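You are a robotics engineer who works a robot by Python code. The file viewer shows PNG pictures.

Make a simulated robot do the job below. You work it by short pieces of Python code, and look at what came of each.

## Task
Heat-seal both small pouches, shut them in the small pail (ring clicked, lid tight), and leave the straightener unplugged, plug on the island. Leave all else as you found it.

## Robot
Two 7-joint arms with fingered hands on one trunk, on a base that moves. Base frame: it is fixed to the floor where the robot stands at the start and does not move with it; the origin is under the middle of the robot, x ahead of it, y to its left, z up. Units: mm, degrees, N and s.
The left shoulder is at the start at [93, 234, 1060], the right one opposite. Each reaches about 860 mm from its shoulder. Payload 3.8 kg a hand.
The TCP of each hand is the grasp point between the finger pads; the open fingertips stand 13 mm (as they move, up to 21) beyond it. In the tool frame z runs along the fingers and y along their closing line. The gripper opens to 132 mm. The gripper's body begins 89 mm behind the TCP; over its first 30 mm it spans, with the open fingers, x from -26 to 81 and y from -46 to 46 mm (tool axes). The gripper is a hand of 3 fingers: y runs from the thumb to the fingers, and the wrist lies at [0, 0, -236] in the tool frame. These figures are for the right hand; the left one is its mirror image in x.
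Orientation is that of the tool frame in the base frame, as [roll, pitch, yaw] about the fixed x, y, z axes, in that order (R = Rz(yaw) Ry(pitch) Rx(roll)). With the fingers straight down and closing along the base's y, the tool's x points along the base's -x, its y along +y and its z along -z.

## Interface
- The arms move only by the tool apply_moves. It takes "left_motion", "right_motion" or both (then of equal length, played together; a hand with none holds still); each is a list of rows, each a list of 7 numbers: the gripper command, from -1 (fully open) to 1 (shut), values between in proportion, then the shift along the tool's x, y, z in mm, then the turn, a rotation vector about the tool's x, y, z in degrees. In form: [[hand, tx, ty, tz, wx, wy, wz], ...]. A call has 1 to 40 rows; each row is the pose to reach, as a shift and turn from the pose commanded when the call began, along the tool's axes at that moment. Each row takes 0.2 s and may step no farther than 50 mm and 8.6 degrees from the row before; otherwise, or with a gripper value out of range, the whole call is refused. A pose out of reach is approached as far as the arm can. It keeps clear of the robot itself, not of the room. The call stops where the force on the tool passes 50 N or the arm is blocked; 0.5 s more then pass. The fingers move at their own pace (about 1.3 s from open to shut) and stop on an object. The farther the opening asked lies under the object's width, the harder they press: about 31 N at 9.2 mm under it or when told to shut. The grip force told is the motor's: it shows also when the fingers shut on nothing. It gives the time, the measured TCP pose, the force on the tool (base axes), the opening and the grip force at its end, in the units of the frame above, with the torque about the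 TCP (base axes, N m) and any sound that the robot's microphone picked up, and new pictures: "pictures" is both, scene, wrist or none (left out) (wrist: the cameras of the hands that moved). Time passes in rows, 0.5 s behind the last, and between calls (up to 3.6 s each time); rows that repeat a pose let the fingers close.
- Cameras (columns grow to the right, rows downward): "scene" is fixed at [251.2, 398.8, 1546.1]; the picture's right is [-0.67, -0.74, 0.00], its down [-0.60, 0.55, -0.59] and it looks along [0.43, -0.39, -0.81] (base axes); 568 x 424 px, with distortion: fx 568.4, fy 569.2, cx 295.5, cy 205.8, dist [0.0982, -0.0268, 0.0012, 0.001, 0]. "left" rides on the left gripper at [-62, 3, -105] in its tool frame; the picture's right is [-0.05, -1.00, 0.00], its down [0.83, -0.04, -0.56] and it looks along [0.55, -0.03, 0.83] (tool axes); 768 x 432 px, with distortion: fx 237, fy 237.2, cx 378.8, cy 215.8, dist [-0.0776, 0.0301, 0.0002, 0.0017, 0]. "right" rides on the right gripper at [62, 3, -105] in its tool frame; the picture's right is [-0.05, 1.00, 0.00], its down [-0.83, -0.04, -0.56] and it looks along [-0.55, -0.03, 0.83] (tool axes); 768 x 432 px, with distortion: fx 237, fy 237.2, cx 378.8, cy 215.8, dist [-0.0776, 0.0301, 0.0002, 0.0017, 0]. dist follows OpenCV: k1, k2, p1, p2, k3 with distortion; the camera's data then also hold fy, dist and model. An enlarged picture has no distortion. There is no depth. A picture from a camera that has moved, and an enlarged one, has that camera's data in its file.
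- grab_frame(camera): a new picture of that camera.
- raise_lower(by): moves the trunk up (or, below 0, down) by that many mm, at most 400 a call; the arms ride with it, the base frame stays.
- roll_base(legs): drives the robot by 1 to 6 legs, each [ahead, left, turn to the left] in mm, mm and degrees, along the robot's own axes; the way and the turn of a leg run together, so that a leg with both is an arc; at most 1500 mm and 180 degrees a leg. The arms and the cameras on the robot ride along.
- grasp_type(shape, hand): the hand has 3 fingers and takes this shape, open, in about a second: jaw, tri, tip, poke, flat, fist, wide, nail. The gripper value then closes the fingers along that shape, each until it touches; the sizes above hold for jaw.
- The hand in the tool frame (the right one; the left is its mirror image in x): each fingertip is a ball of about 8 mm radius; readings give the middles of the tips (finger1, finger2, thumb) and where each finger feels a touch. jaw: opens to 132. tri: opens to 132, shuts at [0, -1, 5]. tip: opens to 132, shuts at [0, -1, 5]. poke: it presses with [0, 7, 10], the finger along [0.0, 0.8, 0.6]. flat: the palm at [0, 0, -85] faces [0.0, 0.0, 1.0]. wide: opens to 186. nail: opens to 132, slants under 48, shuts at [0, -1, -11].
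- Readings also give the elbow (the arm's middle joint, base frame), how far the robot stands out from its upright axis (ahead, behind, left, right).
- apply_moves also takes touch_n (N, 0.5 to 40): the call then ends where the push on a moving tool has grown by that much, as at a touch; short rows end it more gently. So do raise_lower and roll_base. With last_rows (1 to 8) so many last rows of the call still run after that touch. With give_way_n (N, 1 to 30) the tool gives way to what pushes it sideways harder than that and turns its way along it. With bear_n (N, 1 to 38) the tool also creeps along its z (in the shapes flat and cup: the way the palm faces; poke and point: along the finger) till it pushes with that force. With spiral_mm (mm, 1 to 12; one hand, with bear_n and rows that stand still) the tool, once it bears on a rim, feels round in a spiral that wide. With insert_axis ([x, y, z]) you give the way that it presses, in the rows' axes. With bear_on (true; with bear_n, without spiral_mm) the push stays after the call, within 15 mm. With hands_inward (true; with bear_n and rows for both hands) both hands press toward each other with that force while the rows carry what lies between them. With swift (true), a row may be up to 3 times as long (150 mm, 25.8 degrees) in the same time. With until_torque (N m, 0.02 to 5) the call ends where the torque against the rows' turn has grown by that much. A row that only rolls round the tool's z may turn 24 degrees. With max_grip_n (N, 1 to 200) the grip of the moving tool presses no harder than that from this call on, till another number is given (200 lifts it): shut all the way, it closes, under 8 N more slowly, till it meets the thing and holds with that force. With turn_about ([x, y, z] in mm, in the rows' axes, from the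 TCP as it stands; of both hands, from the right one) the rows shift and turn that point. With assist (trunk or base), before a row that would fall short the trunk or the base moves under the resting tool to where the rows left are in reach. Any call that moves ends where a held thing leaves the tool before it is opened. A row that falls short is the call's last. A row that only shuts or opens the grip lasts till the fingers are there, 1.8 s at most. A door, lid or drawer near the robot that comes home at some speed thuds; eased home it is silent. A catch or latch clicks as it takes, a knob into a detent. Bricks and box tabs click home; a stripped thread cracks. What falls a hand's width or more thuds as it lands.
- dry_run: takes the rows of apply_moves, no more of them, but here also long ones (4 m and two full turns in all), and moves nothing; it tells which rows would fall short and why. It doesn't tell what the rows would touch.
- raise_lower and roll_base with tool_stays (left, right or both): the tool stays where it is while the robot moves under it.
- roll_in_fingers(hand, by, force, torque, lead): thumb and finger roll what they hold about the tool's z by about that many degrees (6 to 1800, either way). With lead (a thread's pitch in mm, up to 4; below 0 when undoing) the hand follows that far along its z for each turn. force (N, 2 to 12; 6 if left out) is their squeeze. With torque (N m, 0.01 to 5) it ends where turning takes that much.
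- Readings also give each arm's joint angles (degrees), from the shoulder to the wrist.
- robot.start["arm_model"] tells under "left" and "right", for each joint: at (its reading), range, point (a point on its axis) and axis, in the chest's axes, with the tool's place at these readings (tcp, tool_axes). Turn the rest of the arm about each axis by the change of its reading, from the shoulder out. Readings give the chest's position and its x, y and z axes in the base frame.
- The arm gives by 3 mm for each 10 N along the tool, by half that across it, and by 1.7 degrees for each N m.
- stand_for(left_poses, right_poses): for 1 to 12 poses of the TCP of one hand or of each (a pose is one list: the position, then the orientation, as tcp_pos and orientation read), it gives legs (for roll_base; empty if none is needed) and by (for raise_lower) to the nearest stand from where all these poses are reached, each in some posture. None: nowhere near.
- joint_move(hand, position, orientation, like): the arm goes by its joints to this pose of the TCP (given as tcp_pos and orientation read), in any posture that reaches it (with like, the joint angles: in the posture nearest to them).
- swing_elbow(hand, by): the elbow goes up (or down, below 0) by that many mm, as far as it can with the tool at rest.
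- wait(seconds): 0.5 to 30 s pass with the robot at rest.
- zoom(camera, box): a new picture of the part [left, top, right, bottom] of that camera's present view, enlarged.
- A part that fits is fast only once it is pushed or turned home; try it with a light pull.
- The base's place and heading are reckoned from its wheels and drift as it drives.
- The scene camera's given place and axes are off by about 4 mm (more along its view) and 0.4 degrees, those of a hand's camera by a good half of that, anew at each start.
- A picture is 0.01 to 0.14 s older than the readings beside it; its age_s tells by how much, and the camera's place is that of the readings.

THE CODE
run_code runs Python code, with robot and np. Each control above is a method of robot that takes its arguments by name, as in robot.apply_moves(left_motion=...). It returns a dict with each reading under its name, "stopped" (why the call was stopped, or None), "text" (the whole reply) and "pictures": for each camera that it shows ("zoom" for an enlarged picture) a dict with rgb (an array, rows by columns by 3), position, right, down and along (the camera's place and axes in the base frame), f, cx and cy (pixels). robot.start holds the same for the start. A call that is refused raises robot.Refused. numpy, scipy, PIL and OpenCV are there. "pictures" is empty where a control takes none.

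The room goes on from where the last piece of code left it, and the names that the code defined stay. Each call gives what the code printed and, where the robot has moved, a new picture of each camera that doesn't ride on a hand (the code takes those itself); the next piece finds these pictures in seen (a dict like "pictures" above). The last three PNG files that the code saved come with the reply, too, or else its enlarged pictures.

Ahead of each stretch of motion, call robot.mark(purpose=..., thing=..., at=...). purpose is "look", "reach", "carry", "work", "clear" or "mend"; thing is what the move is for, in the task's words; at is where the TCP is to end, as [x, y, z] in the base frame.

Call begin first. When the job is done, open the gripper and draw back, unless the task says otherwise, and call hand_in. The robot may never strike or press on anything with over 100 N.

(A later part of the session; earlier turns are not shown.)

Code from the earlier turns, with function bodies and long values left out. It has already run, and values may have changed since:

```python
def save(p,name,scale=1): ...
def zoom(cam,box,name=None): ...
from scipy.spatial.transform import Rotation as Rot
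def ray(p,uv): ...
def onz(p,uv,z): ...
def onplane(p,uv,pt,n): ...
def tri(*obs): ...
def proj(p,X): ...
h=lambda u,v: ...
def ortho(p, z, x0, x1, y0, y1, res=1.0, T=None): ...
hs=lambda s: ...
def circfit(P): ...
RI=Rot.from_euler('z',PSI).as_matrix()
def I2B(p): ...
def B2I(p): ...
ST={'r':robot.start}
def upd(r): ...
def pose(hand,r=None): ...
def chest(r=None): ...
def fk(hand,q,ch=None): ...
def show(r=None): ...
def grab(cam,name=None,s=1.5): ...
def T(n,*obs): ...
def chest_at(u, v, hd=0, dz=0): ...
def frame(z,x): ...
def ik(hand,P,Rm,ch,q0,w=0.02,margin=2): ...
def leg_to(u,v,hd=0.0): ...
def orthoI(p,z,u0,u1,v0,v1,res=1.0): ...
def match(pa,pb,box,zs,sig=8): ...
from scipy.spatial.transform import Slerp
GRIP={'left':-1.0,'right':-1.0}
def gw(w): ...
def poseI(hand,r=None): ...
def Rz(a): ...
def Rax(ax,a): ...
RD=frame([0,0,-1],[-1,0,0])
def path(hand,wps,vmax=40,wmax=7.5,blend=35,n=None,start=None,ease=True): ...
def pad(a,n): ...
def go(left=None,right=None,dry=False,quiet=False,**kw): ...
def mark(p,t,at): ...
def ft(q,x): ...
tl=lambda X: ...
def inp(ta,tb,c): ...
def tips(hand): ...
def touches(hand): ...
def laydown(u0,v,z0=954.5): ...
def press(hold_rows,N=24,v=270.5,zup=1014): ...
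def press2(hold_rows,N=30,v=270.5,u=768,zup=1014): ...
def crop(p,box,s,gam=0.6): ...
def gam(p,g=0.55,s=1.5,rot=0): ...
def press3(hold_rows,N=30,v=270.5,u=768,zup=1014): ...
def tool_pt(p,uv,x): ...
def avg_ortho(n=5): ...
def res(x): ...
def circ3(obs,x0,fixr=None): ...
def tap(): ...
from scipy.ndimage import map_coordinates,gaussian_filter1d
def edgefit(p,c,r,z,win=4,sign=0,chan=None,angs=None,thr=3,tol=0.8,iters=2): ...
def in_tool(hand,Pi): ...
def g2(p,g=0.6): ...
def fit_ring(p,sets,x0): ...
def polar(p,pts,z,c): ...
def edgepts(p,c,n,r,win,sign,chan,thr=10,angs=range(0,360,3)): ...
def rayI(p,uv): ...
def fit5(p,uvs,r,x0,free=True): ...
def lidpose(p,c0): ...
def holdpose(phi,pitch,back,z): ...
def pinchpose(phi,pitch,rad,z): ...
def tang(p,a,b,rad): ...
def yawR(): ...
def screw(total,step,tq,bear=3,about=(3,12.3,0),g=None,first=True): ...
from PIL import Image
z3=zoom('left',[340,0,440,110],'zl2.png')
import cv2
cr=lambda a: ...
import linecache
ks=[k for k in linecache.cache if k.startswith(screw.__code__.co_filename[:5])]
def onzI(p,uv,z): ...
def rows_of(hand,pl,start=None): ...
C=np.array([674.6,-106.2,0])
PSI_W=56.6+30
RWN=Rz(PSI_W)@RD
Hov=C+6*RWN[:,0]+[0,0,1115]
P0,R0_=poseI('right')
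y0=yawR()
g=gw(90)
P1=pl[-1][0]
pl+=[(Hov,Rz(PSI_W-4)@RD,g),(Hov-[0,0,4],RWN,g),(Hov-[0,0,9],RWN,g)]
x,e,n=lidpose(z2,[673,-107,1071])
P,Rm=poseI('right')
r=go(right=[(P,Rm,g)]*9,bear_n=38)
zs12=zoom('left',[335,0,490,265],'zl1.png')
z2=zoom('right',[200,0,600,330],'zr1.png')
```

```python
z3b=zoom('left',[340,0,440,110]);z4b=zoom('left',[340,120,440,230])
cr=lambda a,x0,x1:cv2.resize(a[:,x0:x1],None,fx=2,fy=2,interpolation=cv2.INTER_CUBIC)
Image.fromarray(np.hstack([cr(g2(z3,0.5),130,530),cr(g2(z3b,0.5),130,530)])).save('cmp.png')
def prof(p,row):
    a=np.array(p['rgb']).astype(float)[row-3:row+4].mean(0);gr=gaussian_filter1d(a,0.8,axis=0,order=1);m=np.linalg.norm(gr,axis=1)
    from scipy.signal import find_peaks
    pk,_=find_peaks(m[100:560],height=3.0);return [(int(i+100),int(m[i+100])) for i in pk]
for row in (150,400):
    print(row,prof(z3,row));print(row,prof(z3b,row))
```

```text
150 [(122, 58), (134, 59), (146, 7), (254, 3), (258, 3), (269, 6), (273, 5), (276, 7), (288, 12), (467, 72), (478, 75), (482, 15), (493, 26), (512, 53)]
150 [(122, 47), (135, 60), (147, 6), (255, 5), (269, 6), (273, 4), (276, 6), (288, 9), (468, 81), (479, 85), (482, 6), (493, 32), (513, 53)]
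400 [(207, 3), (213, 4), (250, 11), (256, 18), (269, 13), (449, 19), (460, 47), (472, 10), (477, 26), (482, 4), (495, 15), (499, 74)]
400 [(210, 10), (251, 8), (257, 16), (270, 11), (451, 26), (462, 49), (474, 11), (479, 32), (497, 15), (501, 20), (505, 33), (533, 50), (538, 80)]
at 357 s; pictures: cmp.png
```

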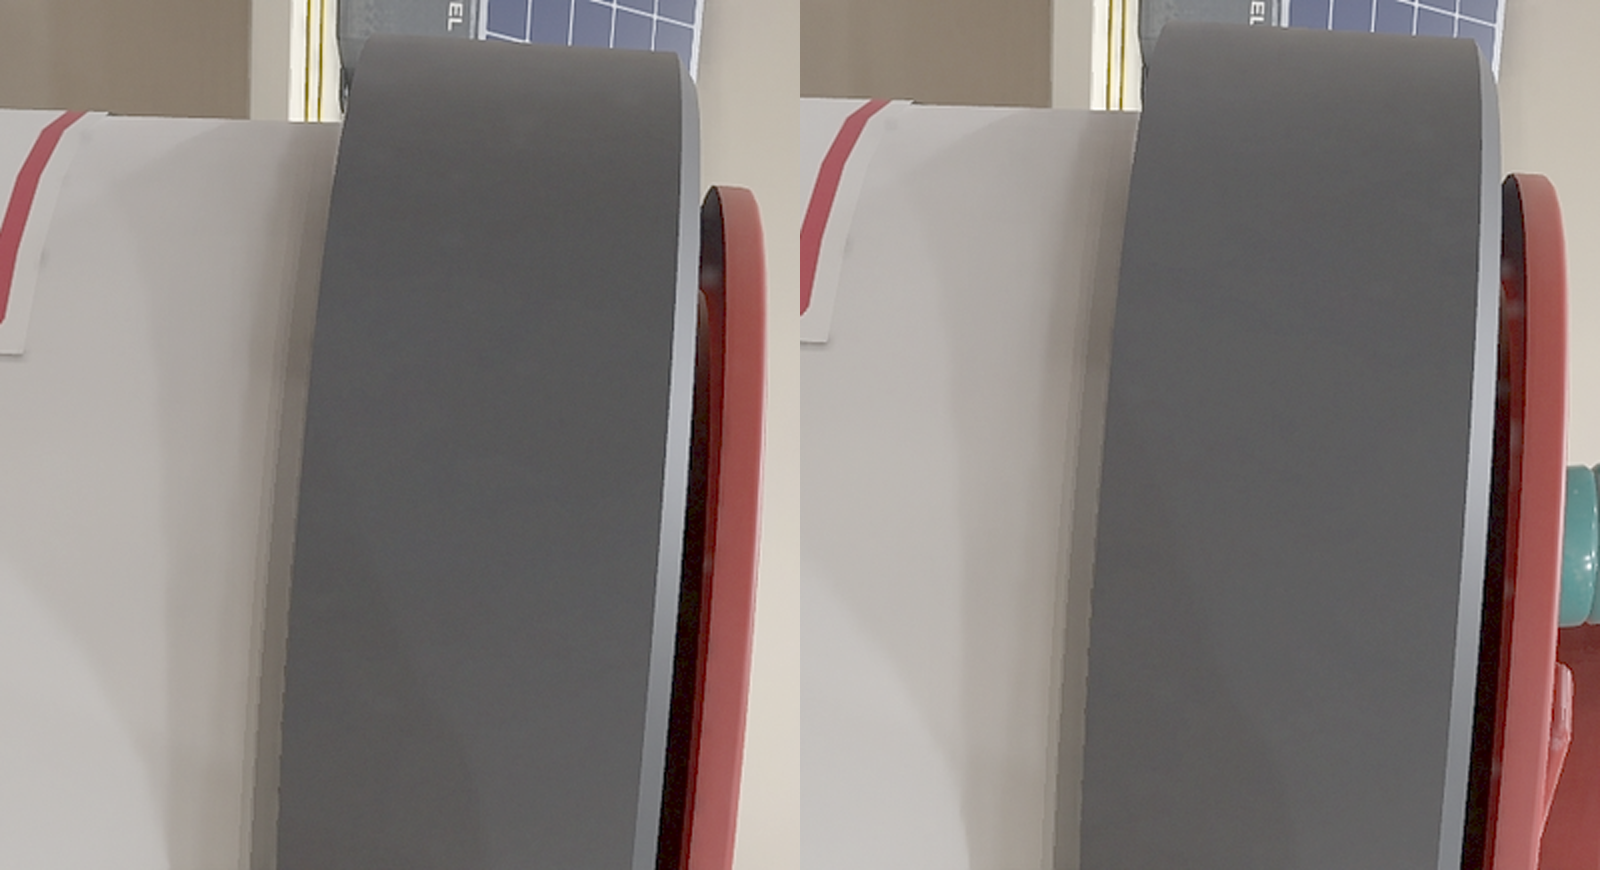

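```python
r=upd(robot.apply_moves(right_motion=[[g,0,0,d,0,0,0] for d in (1,2,2.6,2.6,2.6)]));show()
```

```text
t 358.4 stopped: None
left I [ 642.1   31.6 1049.6] x [-0.98, -0.18, 0.01] y [-0.01, 0.04, -1.0] z [0.18, -0.98, -0.04] F [-0.6 -0.  -0.3] T [0.01, -0.0, -0.02] w 40.6 g 0.1 q [26.2, 54.9, -29.7, 128.9, -64.3, 28.0, -54.2] elb [ 420.   498.3 1002.8]
right I [ 674.3 -111.5 1083.4] x [-0.06, -1.0, -0.0] y [-1.0, 0.06, 0.01] z [-0.01, 0.0, -1.0] F [ 1.  -4.5 41.7] T [-0.13, 0.55, 0.02] w 90.5 g 0.0 q [95.8, 57.3, -59.8, 112.9, 105.3, -100.4, -97.7] elb [ 592.3 -393.6 1256.5]
base [292.3   9.3] 0.6 trunk [-480.0, 2.0]
   left_mean force : [0.25, 0.23, 0.16]
   right_mean force : [-1.48, -4.34, 42.07]
   right_touch : [[13.2, 55.5, 14.2], [-10.2, 56.1, 13.7], [2.2, -59.9, 13.0]]
   right joints allow a turn about the tool's z of : [270.0, -70.0]
at 358 s; pictures: scene
```

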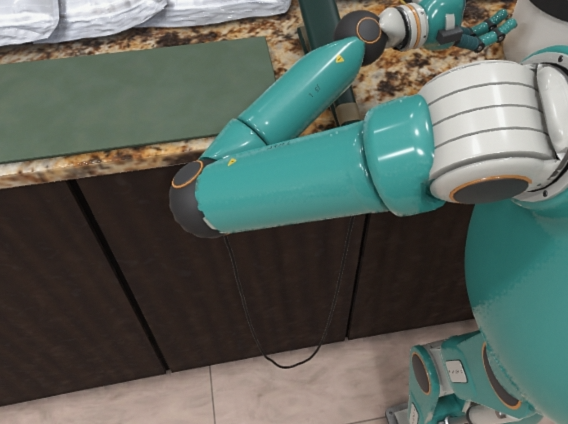

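```python
PC=np.array([674.6,-106.8,0]);Ph,Rh,dh=pinchpose(80,20,93.5,1050)
pl=path('left',[(Ph-14*dh+[0,0,3],Rh,gw(56)),(Ph,Rh,gw(56))],vmax=12,wmax=6,blend=8)
r=go(left=pl,dry=True)
q=np.array(ST['r']['left_joint angles'],float)
q2,e1,e2=ik('left',I2B(Ph),RI@Rh,None,q);_,_,pts,_=fk('left',q2);print(q2.round(),(pts@RI).round())
if 'every row is in reach' in r['text']:
    mark('work','ring, press it home on the small pail',Ph-[0,0,7])
    r=go(left=pl)
    print(tips('left').round(1),[round(float(np.hypot(*(t[:2]-PC[:2]))),1) for t in tips('left')])
    pl_=grab('left','l_now.png',1.5)
```

```text
6 rows; DRY: every row is in reach
left fingertips at the last pose, as now bent (base frame): [[571.0, -352.0, 1022.0], [549.0, -343.0, 1021.0], [553.0, -365.0, 1077.0]]
[ 45.  51. -36. 129. -97.  42. -12.] [[ 294.  183. 1180.]
 [ 309.  250. 1183.]
 [ 359.  318. 1137.]
 [ 502.  461. 1032.]
 [ 559.  382. 1057.]
 [ 620.  204. 1131.]
 [ 629.  153. 1112.]]
t 360.9 stopped: None
left I [ 659.3  -14.8 1049.6] x [-0.98, -0.17, -0.0] y [-0.06, 0.34, -0.94] z [0.16, -0.93, -0.34] F [0.  0.1 1.1] T [0.01, -0.03, 0.01] w 55.6 g 0.1 q [55.0, 60.3, -49.5, 129.8, -94.2, 28.4, -10.4] elb [ 516.9  480.2 1095.9]
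right I [ 673.7 -111.7 1083.9] x [-0.06, -1.0, -0.0] y [-1.0, 0.06, 0.01] z [-0.01, 0.0, -1.0] F [ 0.7 -2.4 39.4] T [-0.25, 0.56, 0.03] w 89.4 g 0.0 q [95.8, 57.3, -59.9, 112.9, 105.3, -100.3, -97.6] elb [ 592.3 -393.6 1256.5]
base [292.3   9.3] 0.6 trunk [-480.0, 2.0]
   right_touch : [[11.0, 56.5, 14.2], [-11.4, 56.3, 13.6], [1.0, -59.9, 12.3]]
   left joints allow a turn about the tool's z of : [160.0, -180.0]
[[ 669.6   -5.8 1013.2]
 [ 646.5   -9.  1014.5]
 [ 661.8  -30.9 1083.3]] [101.1, 101.8, 76.9]
at 361 s; pictures: scene, l_now.png
```

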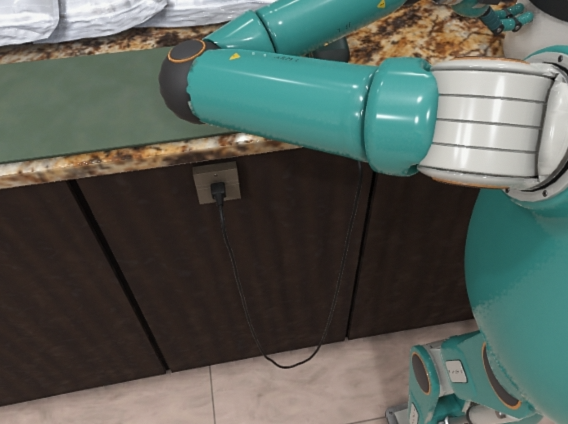

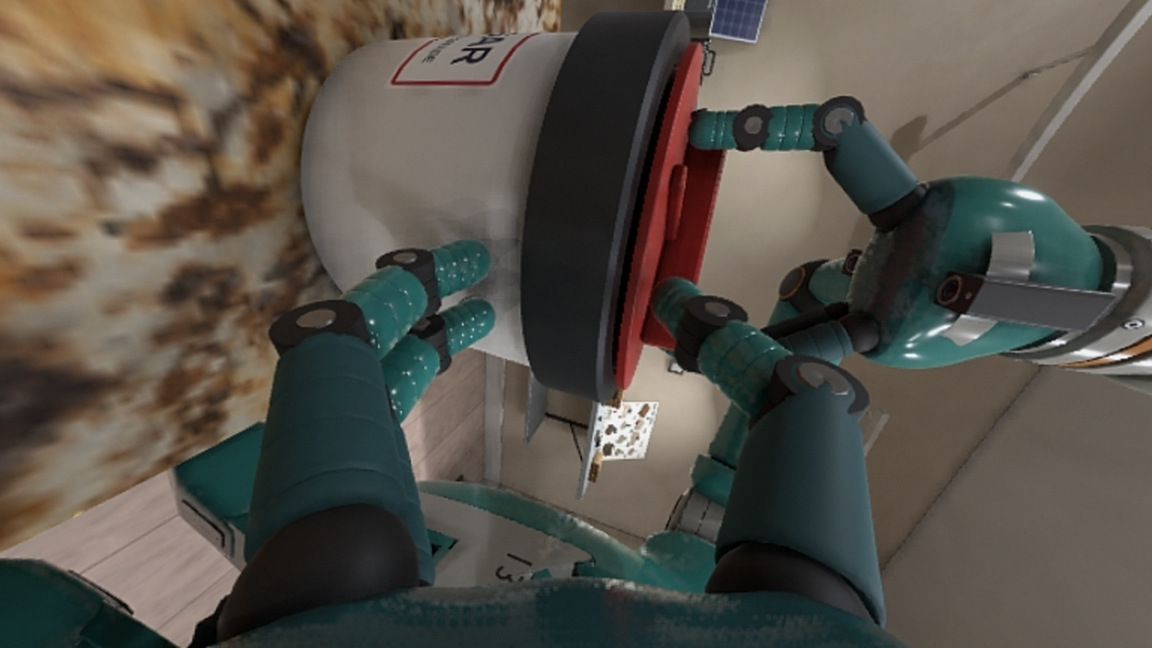

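```python
r=go(left=[(Ph-[0,0,d],Rh,gw(56)) for d in (3,6,8,10,12,14,16,18,20)],touch_n=21)
print(tips('left').round(1))
```

```text
t 363.2 stopped: None
left I [ 658.3  -13.5 1038.6] x [-0.98, -0.17, -0.01] y [-0.05, 0.32, -0.95] z [0.17, -0.93, -0.32] F [-0.7  2.9 14.8] T [-0.34, -0.04, -0.01] w 61.1 g 0.0 q [52.6, 59.8, -50.2, 129.2, -94.3, 26.4, -13.6] elb [ 511.8  482.6 1082.8]
right I [ 674.  -111.5 1083.9] x [-0.06, -1.0, -0.0] y [-1.0, 0.06, 0.01] z [-0.01, 0.0, -1.0] F [ 3.1 -4.3 39.8] T [-0.14, 0.83, 0.06] w 90.5 g 0.0 q [95.7, 57.2, -59.9, 112.4, 105.6, -100.4, -98.0] elb [ 593.6 -395.5 1259.7]
base [292.3   9.3] 0.6 trunk [-480.0, 2.0]
   left_touch : [None, None, [0.1, -36.5, 5.8]]
   right_touch : [[12.8, 56.8, 14.3], [-10.0, 56.4, 14.4], [2.6, -59.9, 12.0]]
   left joints allow a turn about the tool's z of : [160.0, -190.0]
[[ 668.9   -5.3 1002.1]
 [ 645.8   -8.4 1003.3]
 [ 661.4  -31.3 1078.3]]
at 363 s; pictures: scene
```

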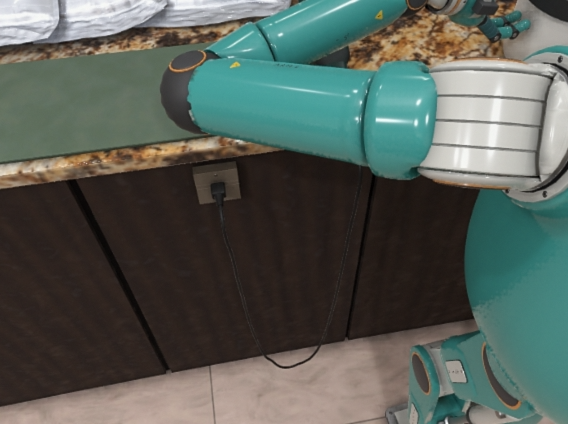

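```python
Rl=poseI('left')[1];dl=Rl.T@np.array([0,0,-1.])
gl=gw(56)
r=upd(robot.apply_moves(left_motion=[[gl,*(dl*d),0,0,0] for d in (3,6,9,11,11,11)],right_motion=[[g,0,0,d,0,0,0] for d in (0.8,1.6,2.2,2.5,2.5,2.5)]));show()
```

```text
t 364.9 stopped: None
left I [ 659.   -13.9 1035.9] x [-0.98, -0.18, -0.01] y [-0.04, 0.3, -0.95] z [0.17, -0.94, -0.3] F [-0.6  3.3 30.9] T [-0.58, -0.08, 0.01] w 62.3 g 0.1 q [51.5, 59.4, -50.3, 128.9, -93.8, 24.9, -15.8] elb [ 509.6  483.4 1080.2]
right I [ 674.3 -111.3 1084.5] x [-0.06, -1.0, -0.0] y [-1.0, 0.06, 0.01] z [-0.01, 0.0, -1.0] F [ 3.4 -4.7 45.6] T [-0.12, 0.85, 0.04] w 88.8 g 0.0 q [95.7, 57.2, -60.0, 112.6, 105.3, -100.4, -97.8] elb [ 593.6 -395.5 1259.7]
base [292.3   9.3] 0.6 trunk [-480.0, 2.0]
   left_mean force : [1.24, 3.59, 29.73]
   left_touch : [None, None, [-0.7, -38.3, 5.8]]
   right_mean force : [0.84, -4.39, 45.22]
   right_touch : [[13.0, 56.5, 13.7], [-10.4, 56.6, 14.4], [1.4, -60.5, 12.9]]
   left joints allow a turn about the tool's z of : [230.0, -190.0]
   right joints allow a turn about the tool's z of : [270.0, -70.0]
at 365 s; pictures: scene
```

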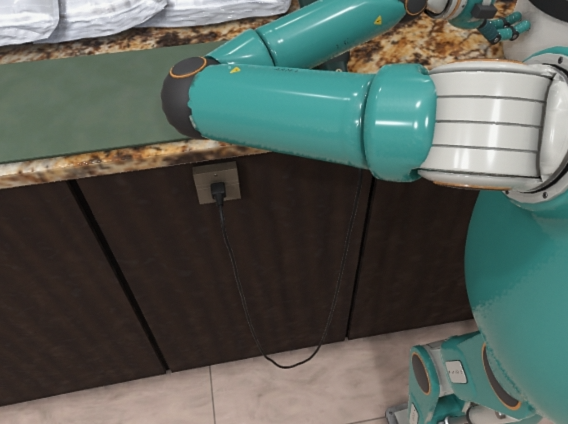

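```python
mark('clear','ring',Ph)
r=upd(robot.apply_moves(left_motion=[[gl,*(-dl*d),0,0,0] for d in (8,20,29,32)],right_motion=[[g,0,0,-d,0,0,0] for d in (4,9,13,15)]));show()
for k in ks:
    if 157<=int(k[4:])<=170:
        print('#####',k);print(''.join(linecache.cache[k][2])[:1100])
ims=[]
for nm in ['zs3_','zs4_','zs5_','zs6_','zs7_','zs8_','zs9','zs12']:
    a=g2(globals()[nm],0.55);ims.append(cv2.resize(a[0:420,290:430],None,fx=1.6,fy=1.6,interpolation=cv2.INTER_CUBIC))
Image.fromarray(np.hstack(ims)).save('cmp.png')
```

```text
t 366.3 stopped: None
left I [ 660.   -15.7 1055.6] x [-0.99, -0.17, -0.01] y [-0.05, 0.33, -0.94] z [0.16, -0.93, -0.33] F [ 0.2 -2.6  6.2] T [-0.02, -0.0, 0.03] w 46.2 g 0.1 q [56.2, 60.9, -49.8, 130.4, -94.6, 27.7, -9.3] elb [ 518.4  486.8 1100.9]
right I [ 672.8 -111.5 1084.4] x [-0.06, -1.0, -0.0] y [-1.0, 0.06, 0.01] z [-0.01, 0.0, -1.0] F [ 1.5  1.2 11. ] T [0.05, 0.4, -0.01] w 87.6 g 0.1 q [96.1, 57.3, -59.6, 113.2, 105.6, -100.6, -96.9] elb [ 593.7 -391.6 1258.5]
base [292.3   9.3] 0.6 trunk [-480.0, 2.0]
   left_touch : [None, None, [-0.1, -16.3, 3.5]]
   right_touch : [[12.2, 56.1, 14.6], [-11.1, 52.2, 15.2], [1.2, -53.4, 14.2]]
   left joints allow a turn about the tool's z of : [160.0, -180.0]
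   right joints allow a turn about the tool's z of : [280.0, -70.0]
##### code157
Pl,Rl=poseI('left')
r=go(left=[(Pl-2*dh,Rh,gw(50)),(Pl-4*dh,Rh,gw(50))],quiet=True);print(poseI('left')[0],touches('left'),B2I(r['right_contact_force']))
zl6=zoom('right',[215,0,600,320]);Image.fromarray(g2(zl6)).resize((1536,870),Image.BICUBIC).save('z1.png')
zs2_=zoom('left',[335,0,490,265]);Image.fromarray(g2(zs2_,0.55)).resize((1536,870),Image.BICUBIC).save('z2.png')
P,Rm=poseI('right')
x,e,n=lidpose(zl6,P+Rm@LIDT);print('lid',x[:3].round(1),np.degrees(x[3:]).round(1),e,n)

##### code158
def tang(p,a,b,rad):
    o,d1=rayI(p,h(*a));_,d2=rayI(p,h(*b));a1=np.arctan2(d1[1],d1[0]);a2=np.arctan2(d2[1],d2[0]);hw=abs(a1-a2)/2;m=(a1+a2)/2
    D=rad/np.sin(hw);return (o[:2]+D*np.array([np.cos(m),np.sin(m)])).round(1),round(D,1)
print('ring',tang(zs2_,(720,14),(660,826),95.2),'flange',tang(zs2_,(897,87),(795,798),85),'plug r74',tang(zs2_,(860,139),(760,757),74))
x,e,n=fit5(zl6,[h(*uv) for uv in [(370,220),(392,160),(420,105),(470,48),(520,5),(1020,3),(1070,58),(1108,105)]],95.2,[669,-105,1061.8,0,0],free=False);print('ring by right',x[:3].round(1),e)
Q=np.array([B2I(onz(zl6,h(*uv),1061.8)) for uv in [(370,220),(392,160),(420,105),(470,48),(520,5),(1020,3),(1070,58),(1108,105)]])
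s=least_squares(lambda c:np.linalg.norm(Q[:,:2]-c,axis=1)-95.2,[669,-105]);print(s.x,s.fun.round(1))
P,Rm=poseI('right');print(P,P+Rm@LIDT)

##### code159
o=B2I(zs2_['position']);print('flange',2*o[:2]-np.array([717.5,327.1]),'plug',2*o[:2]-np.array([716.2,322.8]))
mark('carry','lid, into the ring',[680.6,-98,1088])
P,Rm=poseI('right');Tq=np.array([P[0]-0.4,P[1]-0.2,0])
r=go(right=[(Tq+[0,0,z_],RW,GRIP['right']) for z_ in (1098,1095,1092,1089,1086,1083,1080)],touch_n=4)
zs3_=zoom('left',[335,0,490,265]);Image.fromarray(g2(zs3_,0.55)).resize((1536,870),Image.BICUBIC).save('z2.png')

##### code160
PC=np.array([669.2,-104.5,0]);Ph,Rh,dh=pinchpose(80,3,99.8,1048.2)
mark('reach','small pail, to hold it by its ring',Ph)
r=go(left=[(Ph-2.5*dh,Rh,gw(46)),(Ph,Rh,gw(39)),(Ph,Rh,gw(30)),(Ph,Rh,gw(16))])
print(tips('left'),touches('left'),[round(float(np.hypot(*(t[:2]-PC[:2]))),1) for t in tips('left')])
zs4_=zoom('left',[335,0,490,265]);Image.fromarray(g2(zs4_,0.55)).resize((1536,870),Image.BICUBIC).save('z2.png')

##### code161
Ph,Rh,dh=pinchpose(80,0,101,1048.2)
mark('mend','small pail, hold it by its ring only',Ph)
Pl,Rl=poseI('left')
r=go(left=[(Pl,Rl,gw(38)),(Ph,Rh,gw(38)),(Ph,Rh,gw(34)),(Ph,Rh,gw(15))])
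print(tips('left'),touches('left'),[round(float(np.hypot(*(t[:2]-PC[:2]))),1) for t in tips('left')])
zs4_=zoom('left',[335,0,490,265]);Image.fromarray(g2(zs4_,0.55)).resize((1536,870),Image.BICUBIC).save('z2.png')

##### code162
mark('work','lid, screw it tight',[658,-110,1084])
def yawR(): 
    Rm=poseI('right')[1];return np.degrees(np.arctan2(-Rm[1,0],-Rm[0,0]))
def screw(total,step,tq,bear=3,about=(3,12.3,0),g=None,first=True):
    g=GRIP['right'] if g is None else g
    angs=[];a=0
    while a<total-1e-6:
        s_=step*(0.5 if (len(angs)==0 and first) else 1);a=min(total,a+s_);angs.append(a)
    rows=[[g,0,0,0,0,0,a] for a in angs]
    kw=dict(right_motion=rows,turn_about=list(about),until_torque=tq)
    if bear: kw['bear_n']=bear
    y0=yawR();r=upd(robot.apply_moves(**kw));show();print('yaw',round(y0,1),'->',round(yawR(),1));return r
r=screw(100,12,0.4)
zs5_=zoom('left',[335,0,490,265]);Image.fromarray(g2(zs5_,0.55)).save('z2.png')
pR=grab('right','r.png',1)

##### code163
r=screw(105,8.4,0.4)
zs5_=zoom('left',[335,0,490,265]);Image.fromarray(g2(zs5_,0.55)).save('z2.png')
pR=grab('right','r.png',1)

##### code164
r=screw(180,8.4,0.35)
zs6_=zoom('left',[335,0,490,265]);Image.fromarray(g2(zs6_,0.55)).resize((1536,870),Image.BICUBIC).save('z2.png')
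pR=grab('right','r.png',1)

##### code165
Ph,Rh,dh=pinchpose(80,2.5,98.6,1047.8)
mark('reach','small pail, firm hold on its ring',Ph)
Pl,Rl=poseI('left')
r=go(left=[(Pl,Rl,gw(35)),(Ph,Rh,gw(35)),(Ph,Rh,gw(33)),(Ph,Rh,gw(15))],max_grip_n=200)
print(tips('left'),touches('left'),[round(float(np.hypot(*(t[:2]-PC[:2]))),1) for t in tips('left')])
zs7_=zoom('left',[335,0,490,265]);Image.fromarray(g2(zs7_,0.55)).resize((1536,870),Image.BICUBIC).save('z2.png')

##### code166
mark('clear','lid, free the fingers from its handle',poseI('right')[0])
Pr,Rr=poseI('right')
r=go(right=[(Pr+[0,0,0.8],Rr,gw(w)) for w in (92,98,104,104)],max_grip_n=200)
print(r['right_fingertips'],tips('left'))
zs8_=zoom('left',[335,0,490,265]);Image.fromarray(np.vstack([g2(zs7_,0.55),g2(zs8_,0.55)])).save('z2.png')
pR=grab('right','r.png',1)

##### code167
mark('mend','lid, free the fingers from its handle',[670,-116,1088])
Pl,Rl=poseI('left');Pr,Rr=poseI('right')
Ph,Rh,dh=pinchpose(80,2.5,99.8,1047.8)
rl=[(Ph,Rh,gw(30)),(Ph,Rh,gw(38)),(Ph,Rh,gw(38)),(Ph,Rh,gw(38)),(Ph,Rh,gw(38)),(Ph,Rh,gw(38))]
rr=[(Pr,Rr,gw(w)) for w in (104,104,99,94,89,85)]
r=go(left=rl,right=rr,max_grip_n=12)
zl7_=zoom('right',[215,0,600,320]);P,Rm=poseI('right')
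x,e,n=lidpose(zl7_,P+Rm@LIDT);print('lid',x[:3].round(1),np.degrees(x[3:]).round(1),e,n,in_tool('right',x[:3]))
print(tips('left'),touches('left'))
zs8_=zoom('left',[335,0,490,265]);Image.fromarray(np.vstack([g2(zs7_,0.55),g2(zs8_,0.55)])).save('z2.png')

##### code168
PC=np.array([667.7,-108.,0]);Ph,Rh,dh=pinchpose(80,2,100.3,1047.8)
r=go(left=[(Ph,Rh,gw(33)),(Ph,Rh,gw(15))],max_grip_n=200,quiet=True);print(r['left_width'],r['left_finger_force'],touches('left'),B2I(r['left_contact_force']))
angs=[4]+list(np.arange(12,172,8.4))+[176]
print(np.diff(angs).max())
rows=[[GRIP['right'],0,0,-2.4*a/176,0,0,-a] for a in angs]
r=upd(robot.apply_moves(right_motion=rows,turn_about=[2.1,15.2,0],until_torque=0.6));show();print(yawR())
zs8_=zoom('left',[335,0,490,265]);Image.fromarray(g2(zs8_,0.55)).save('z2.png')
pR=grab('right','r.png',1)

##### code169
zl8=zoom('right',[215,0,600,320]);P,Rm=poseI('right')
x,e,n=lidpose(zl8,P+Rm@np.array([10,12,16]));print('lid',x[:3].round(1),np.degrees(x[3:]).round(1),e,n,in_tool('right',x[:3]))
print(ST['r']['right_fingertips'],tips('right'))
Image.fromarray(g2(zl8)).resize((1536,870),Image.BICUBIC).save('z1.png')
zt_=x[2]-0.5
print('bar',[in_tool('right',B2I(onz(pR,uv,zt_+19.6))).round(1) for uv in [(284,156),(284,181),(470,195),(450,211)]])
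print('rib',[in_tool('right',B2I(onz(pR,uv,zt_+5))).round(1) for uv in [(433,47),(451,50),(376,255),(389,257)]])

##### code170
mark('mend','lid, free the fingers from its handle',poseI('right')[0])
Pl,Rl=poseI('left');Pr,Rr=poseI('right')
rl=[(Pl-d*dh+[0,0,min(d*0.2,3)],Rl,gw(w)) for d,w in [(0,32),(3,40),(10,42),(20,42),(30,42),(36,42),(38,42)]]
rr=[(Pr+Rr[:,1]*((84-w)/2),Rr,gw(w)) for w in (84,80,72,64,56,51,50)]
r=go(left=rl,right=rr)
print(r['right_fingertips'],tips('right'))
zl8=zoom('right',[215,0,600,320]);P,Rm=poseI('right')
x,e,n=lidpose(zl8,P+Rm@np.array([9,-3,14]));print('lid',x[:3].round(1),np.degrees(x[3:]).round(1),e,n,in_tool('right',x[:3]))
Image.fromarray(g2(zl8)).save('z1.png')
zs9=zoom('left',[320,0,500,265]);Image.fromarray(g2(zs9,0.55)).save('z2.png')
at 366 s; pictures: scene, cmp.png
```

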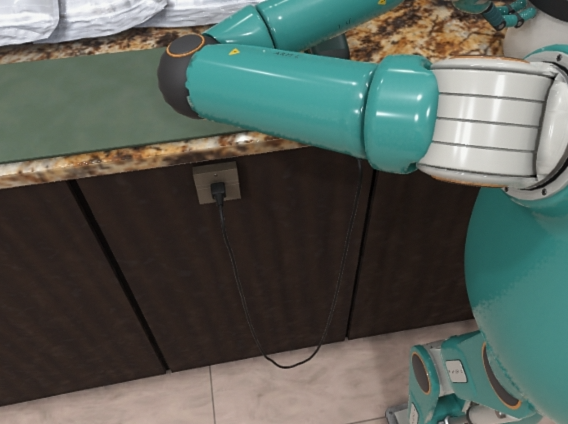

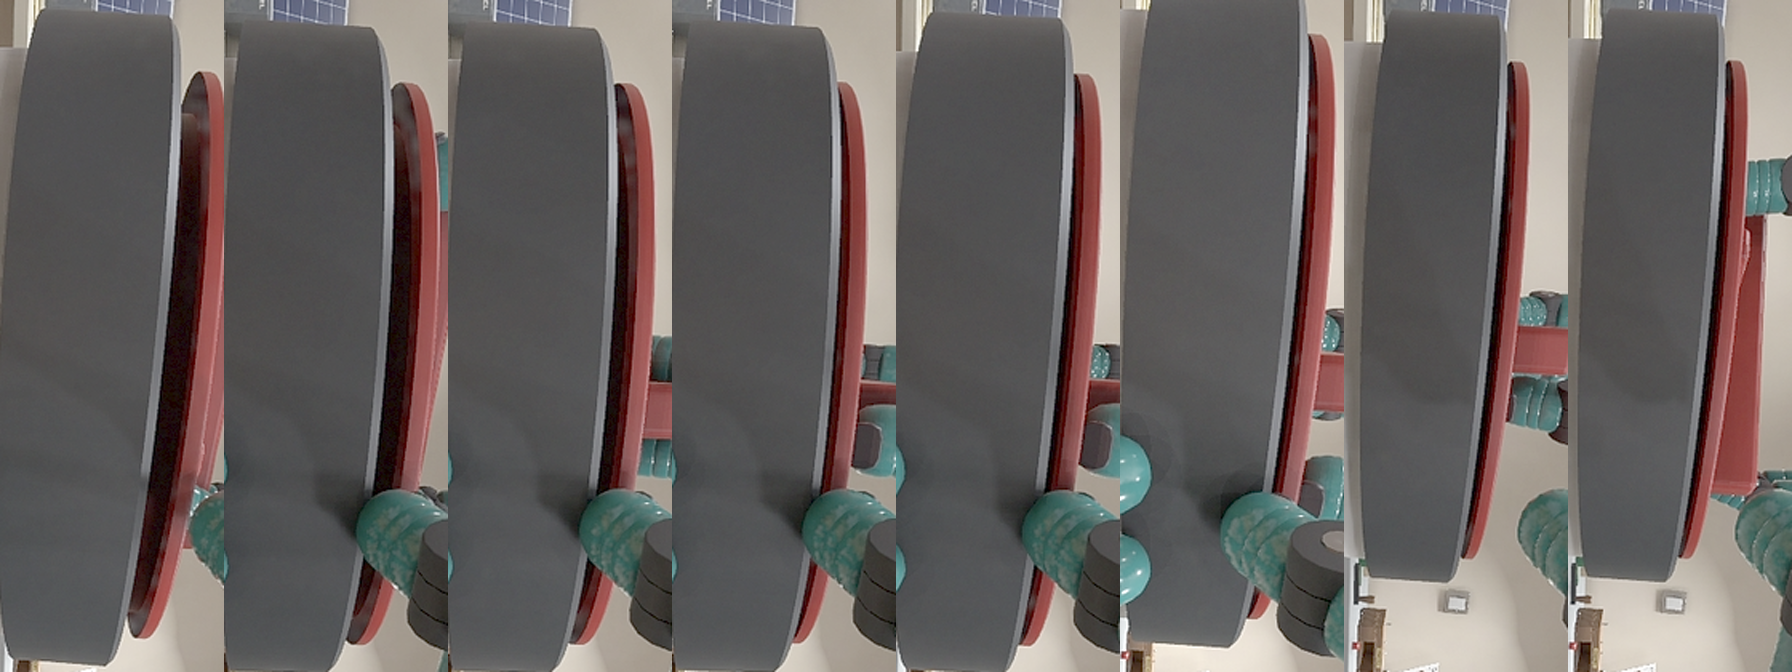

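```python
print(tang(zs12,(690,11),(660,722),95.2),tang(zs12,(790,76),(736,698),85))
def tang2(p,a,p2,b,rad):
    o,d1=rayI(p,a);_,d2=rayI(p2,b);a1=np.arctan2(d1[1],d1[0]);a2=np.arctan2(d2[1],d2[0]);hw=abs(a1-a2)/2;m=(a1+a2)/2
    D=rad/np.sin(hw);return (o[:2]+D*np.array([np.cos(m),np.sin(m)])).round(1),round(D,1)
Image.fromarray(np.vstack([g2(z3b,0.5),g2(z4b,0.5)])).save('zl23.png')
z2=zoom('right',[200,0,600,330]);x,e,n=lidpose(z2,[673,-107,1070]);print(x[:3].round(2).tolist(),np.degrees(x[3:]).round(2).tolist(),e,n,in_tool('right',x[:3]))
print(tips('left').round(1),ST['r']['left_fingertips'],ST['r']['right_fingertips'])
pl_=grab('left','l_now.png',1.5)
```

```text
(array([787.5, 141.3]), np.float64(102.7)) (array([695.5, 398.2]), np.float64(253.0))
[672.57, -106.39, 1070.43] [-0.23, 0.18] 0.04992772246121291 98 [-5.   0.5 14. ]
[[ 670.7   -7.1 1019.3]
 [ 647.6  -10.2 1020.3]
 [ 661.3  -25.5 1076.6]] [[-11.7, 36.6, 5.8], [11.6, 35.7, 4.5], [0.2, -23.1, 2.3]] [[11.8, 53.6, 6.1], [-12.2, 49.2, 5.2], [-1.1, -48.4, 6.0]]
at 367 s; pictures: zl23.png, l_now.png
```

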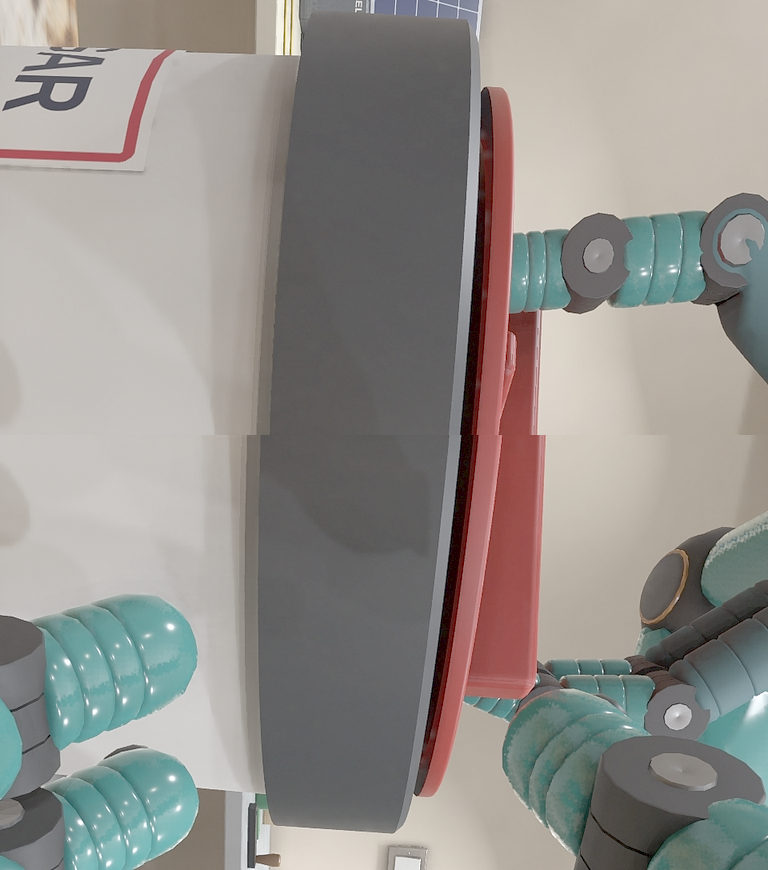

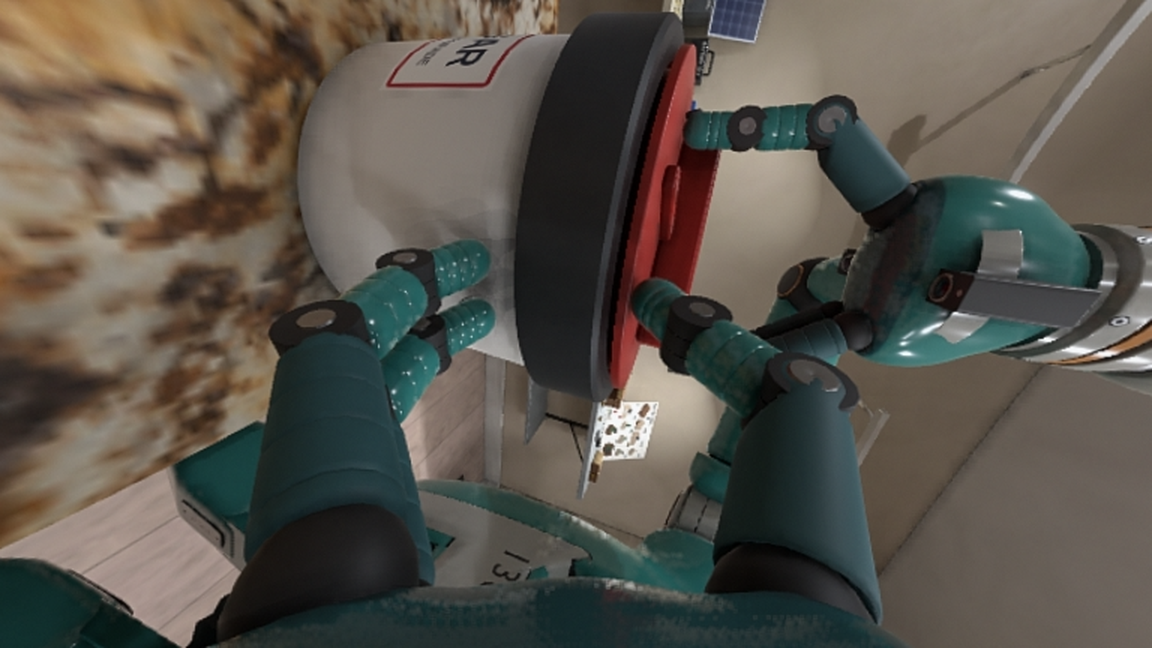

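```python
def rayZ(p,uv):
    d=np.array(p['along'])+np.array(p['right'])*(uv[0]-p['cx'])/p['f']+np.array(p['down'])*(uv[1]-p['cy'])/p['f']
    d=d@RI;return np.array(p['position'],float)@RI,d/np.linalg.norm(d)
def tang2(p,a,p2,b,rad):
    o,d1=rayZ(p,a);_,d2=rayZ(p2,b);a1=np.arctan2(d1[1],d1[0]);a2=np.arctan2(d2[1],d2[0]);hw=abs(a1-a2)/2;m=(a1+a2)/2
    D=rad/np.sin(hw);return (o[:2]+D*np.array([np.cos(m),np.sin(m)])).round(1),round(D,1)
print(tang2(z3b,(400,15),z4b,(340,394),95.2),tang2(z3b,(497,87),z4b,(425,362),85))
za=zoom('left',[340,0,500,90]);zb=zoom('left',[310,200,470,290])
Image.fromarray(np.vstack([g2(za,0.5),g2(zb,0.5)])).save('zl23.png')
```

```text
(array([ 674.1, -107.7]), np.float64(253.4)) (array([ 674.1, -106.4]), np.float64(252.1))
at 367 s; pictures: zl23.png
```

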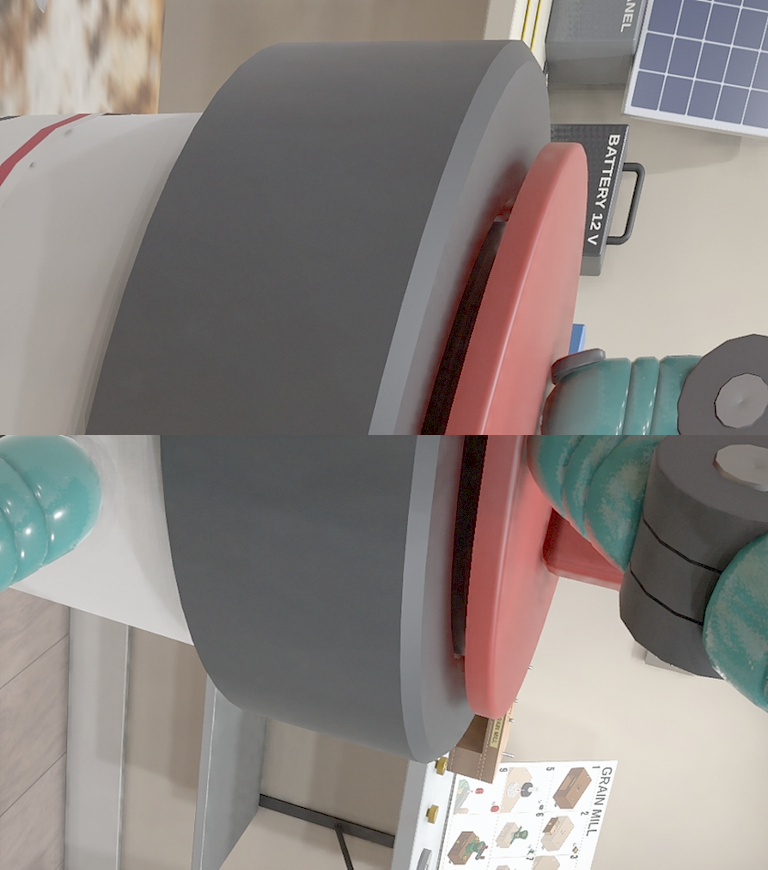

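```python
PC=np.array([674.0,-107.0,0]);Ph,Rh,dh=pinchpose(80,6,99.8,1047.8)
Pl,Rl=poseI('left');sl=Slerp([0,1],Rot.from_matrix([Rl,Rh]));Rs=lambda f:sl([f]).as_matrix()[0]
mark('reach','small pail, to hold it by its ring',Ph)
pl=[(Pl+[0,0,3]-2*dh,Rs(0.15),gw(54)),(Ph-4*dh+[0,0,9],Rs(0.55),gw(50)),(Ph-4*dh+[0,0,5],Rs(0.9),gw(44)),(Ph-2*dh+[0,0,1.5],Rh,gw(39)),(Ph,Rh,gw(36)),(Ph,Rh,gw(34))]
r=go(left=pl)
print(tips('left').round(1),touches('left'),[round(float(np.hypot(*(t[:2]-PC[:2]))),1) for t in tips('left')])
```

```text
t 369.0 stopped: None
left I [ 657.    -6.7 1044.3] x [-0.99, -0.17, 0.01] y [-0.03, 0.11, -0.99] z [0.17, -0.98, -0.11] F [-1.2  2.   0.4] T [-0.07, 0.0, 0.01] w 34.7 g 0.0 q [40.5, 56.6, -43.6, 127.6, -75.6, 20.3, -39.5] elb [ 476.2  488.2 1035.4]
right I [ 672.7 -113.5 1084.1] x [-0.06, -1.0, -0.0] y [-1.0, 0.06, 0.0] z [-0.0, 0.0, -1.0] F [ 1.4 -0.4 14.9] T [-0.12, 0.43, -0.01] w 90.0 g 0.1 q [96.0, 57.4, -59.8, 113.2, 105.3, -100.5, -97.0] elb [ 594.2 -392.5 1259.9]
base [292.3   9.3] 0.6 trunk [-480.0, 2.0]
   left_touch : [None, None, [0.3, -22.8, 9.3]]
   right_touch : [[11.2, 55.6, 14.2], [-12.4, 56.5, 14.4], [0.3, -59.4, 13.8]]
   left joints allow a turn about the tool's z of : [130.0, -350.0]
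[[ 668.8   -6.8 1018.3]
 [ 645.5  -10.9 1019.2]
 [ 658.2  -14.7 1070.1]] [None, None, [658.9, -18.4, 1065.9]] [100.4, 100.3, 93.7]
at 369 s; pictures: scene
```

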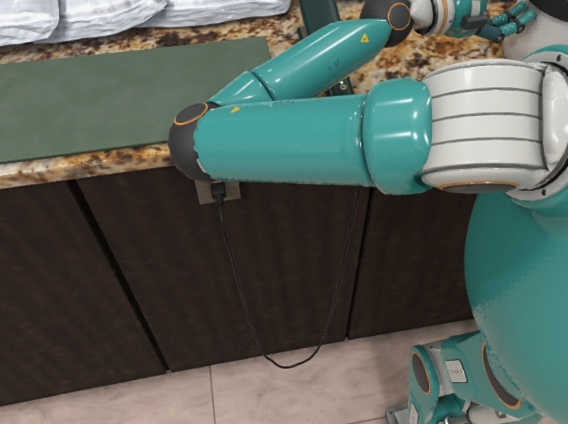

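```python
Pl,Rl=poseI('left');Pq=Pl+[0,0,2.8]-0.8*dh
r=go(left=[(Pq,Rl,gw(33)),(Pq,Rl,gw(15))],max_grip_n=200)
print(tips('left').round(1),touches('left'),[round(float(np.hypot(*(t[:2]-PC[:2]))),1) for t in tips('left')])
zs13=zoom('left',[335,0,490,265],'zl1.png');z5=zoom('left',[350,150,450,230]);Image.fromarray(g2(z5,0.5)).save('zl2.png')
```

```text
t 370.3 stopped: None
left I [ 657.2   -4.8 1047.1] x [-0.99, -0.17, 0.01] y [-0.03, 0.11, -0.99] z [0.17, -0.98, -0.11] F [-0.   5.1  1.8] T [-0.06, -0.05, -0.02] w 25.7 g 27.7 q [40.5, 57.0, -43.2, 127.8, -75.3, 20.5, -39.4] elb [ 477.   487.3 1040.8]
right I [ 672.5 -113.9 1084.3] x [-0.06, -1.0, 0.0] y [-1.0, 0.06, 0.01] z [-0.01, 0.0, -1.0] F [ 1.5 -1.7 15.7] T [-0.11, 0.49, -0.01] w 91.0 g 0.1 q [95.9, 57.3, -59.8, 113.0, 105.6, -100.7, -97.2] elb [ 594.2 -392.5 1259.9]
base [292.3   9.3] 0.6 trunk [-480.0, 2.0]
   left_touch : [[-10.1, 15.5, 12.3], [12.4, 15.2, 10.8], [0.6, -17.4, 10.4]]
   right_touch : [[12.0, 55.8, 14.4], [-12.4, 55.2, 14.3], [-1.3, -60.5, 12.4]]
   left joints allow a turn about the tool's z of : [130.0, -350.0]
[[ 668.9   -5.2 1030.7]
 [ 645.5   -7.8 1030.5]
 [ 657.7   -7.4 1062.1]] [[668.8, -13.4, 1030.2], [646.4, -15.9, 1030.9], [658.8, -17.0, 1063.2]] [101.9, 103.2, 100.9]
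at 370 s; pictures: scene, zl1.png, zl2.png
```

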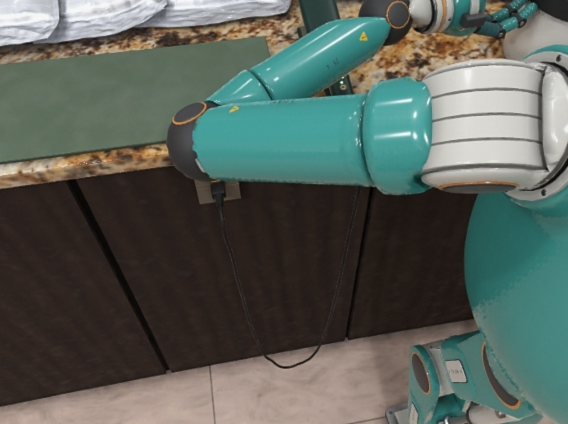

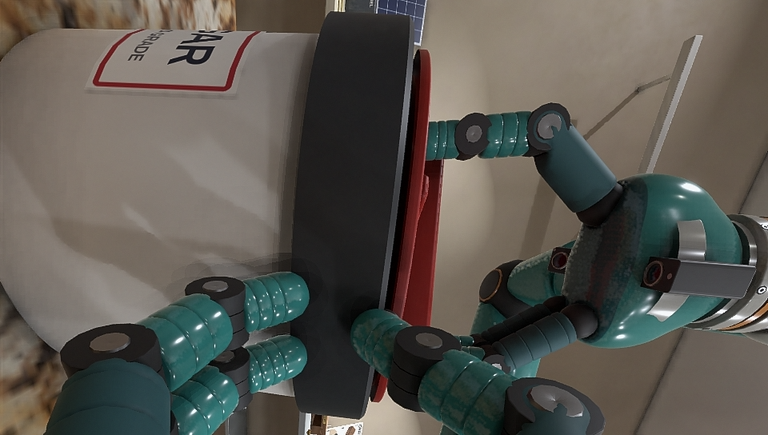

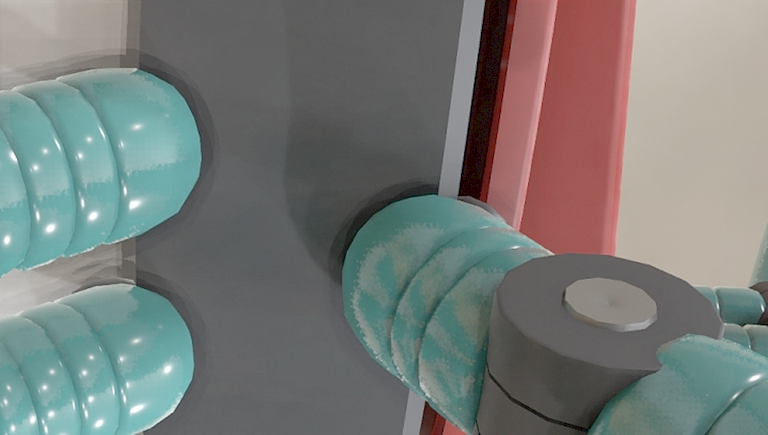

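```python
mark('work','lid, screw it tight',[674,-107,1083])
r=screw(250,8.4,0.55,bear=14,about=(-6,0,0))
print(r['right_fingertips'])
zs14=zoom('left',[335,0,490,265],'zl1.png');z2=zoom('right',[200,0,600,330],'zr1.png')
```

```text
t 377.1 stopped: stopped in row 31 (right hand): the torque grew by the amount asked; the commanded pose is now the measured one
left I [ 658.8   -4.7 1048. ] x [-0.99, -0.17, 0.01] y [-0.03, 0.11, -0.99] z [0.17, -0.98, -0.12] F [ 0.   0.  -0.5] T [0.02, -0.03, -0.03] w 23.7 g 30.5 q [40.8, 57.0, -43.1, 127.8, -75.2, 20.7, -39.2] elb [ 481.4  488.6 1038.3]
right I [ 680.1 -104.4 1080.6] x [0.94, 0.34, 0.0] y [0.34, -0.94, 0.01] z [0.01, -0.01, -1.0] F [-0.  -0.4 -0.6] T [0.01, -0.0, 0.03] w 85.1 g 1.8 q [109.0, 59.6, -77.0, 112.3, 110.2, -89.4, 146.3] elb [ 581.5 -385.8 1311.9]
base [292.3   9.2] 0.6 trunk [-479.0, 2.0]
   left_touch : [[-10.6, 15.2, 12.9], [12.5, 14.6, 12.2], [-0.7, -16.4, 11.5]]
   right joints allow a turn about the tool's z of : [30.0, -320.0]
   stopped in row 31 (right hand) : the torque grew by the amount asked; the commanded pose is now the measured one
yaw 86.4 -> -160.0
[[12.3, 52.1, 4.6], [-11.6, 50.9, 5.5], [-0.4, -51.5, 4.4]]
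at 377 s; pictures: scene, zl1.png, zr1.png
```

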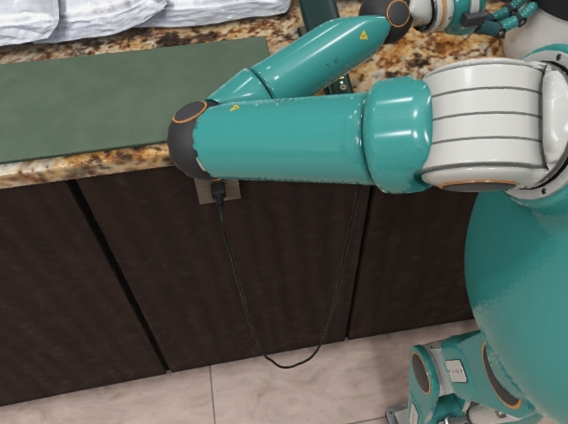

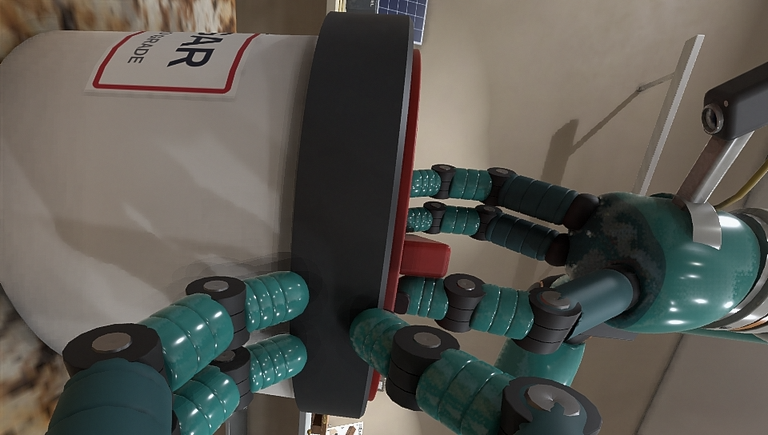

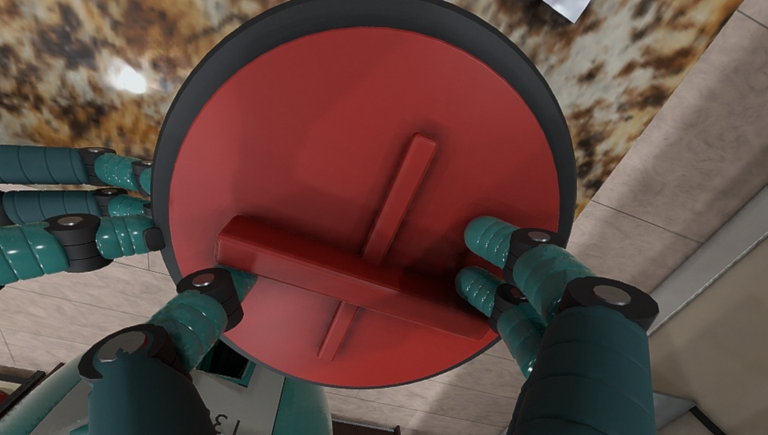

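```python
g=GRIP['right']
rows=[[g,0,0,0,0,0,a] for a in (0,1,3,5,7,9,11,13,15,17,19,21,23)]
y0=yawR();r=upd(robot.apply_moves(right_motion=rows,turn_about=[-6,0,0],until_torque=1.25,bear_n=16));show();print(y0,yawR(),r['right_fingertips'])
zs15=zoom('left',[335,0,490,265],'zl1.png');z2b=zoom('right',[200,0,600,330],'zr1.png')
```

```text
t 382.2 stopped: None
left I [ 660.2   -4.6 1048.3] x [-0.98, -0.18, 0.0] y [-0.02, 0.11, -0.99] z [0.17, -0.98, -0.11] F [5.2 1.3 3.6] T [0.16, -0.13, -0.03] w 20.9 g 24.3 q [40.8, 56.9, -43.0, 127.5, -75.0, 20.7, -39.5] elb [ 481.4  488.6 1038.3]
right I [ 679.6 -104.2 1081. ] x [1.0, -0.01, 0.0] y [-0.01, -1.0, 0.01] z [0.0, -0.01, -1.0] F [-2.  -0.7 15.2] T [0.03, 0.08, 1.13] w 90.5 g 0.1 q [109.9, 59.9, -78.6, 112.5, 110.6, -88.3, 166.6] elb [ 579.5 -387.7 1317.4]
base [292.3   9.3] 0.6 trunk [-479.0, 2.0]
   left_touch : [None, [12.3, 16.1, 11.7], [-0.3, -15.8, 11.5]]
   right_touch : [[8.7, 56.1, 13.7], [-15.3, 54.0, 9.2], [2.7, -55.9, 6.2]]
   right joints allow a turn about the tool's z of : [0.0, -340.0]
-159.95 179.25000000000003 [[11.7, 52.8, 4.8], [-12.2, 53.7, 4.2], [0.2, -53.7, 4.1]]
at 382 s; pictures: scene, zl1.png, zr1.png
```

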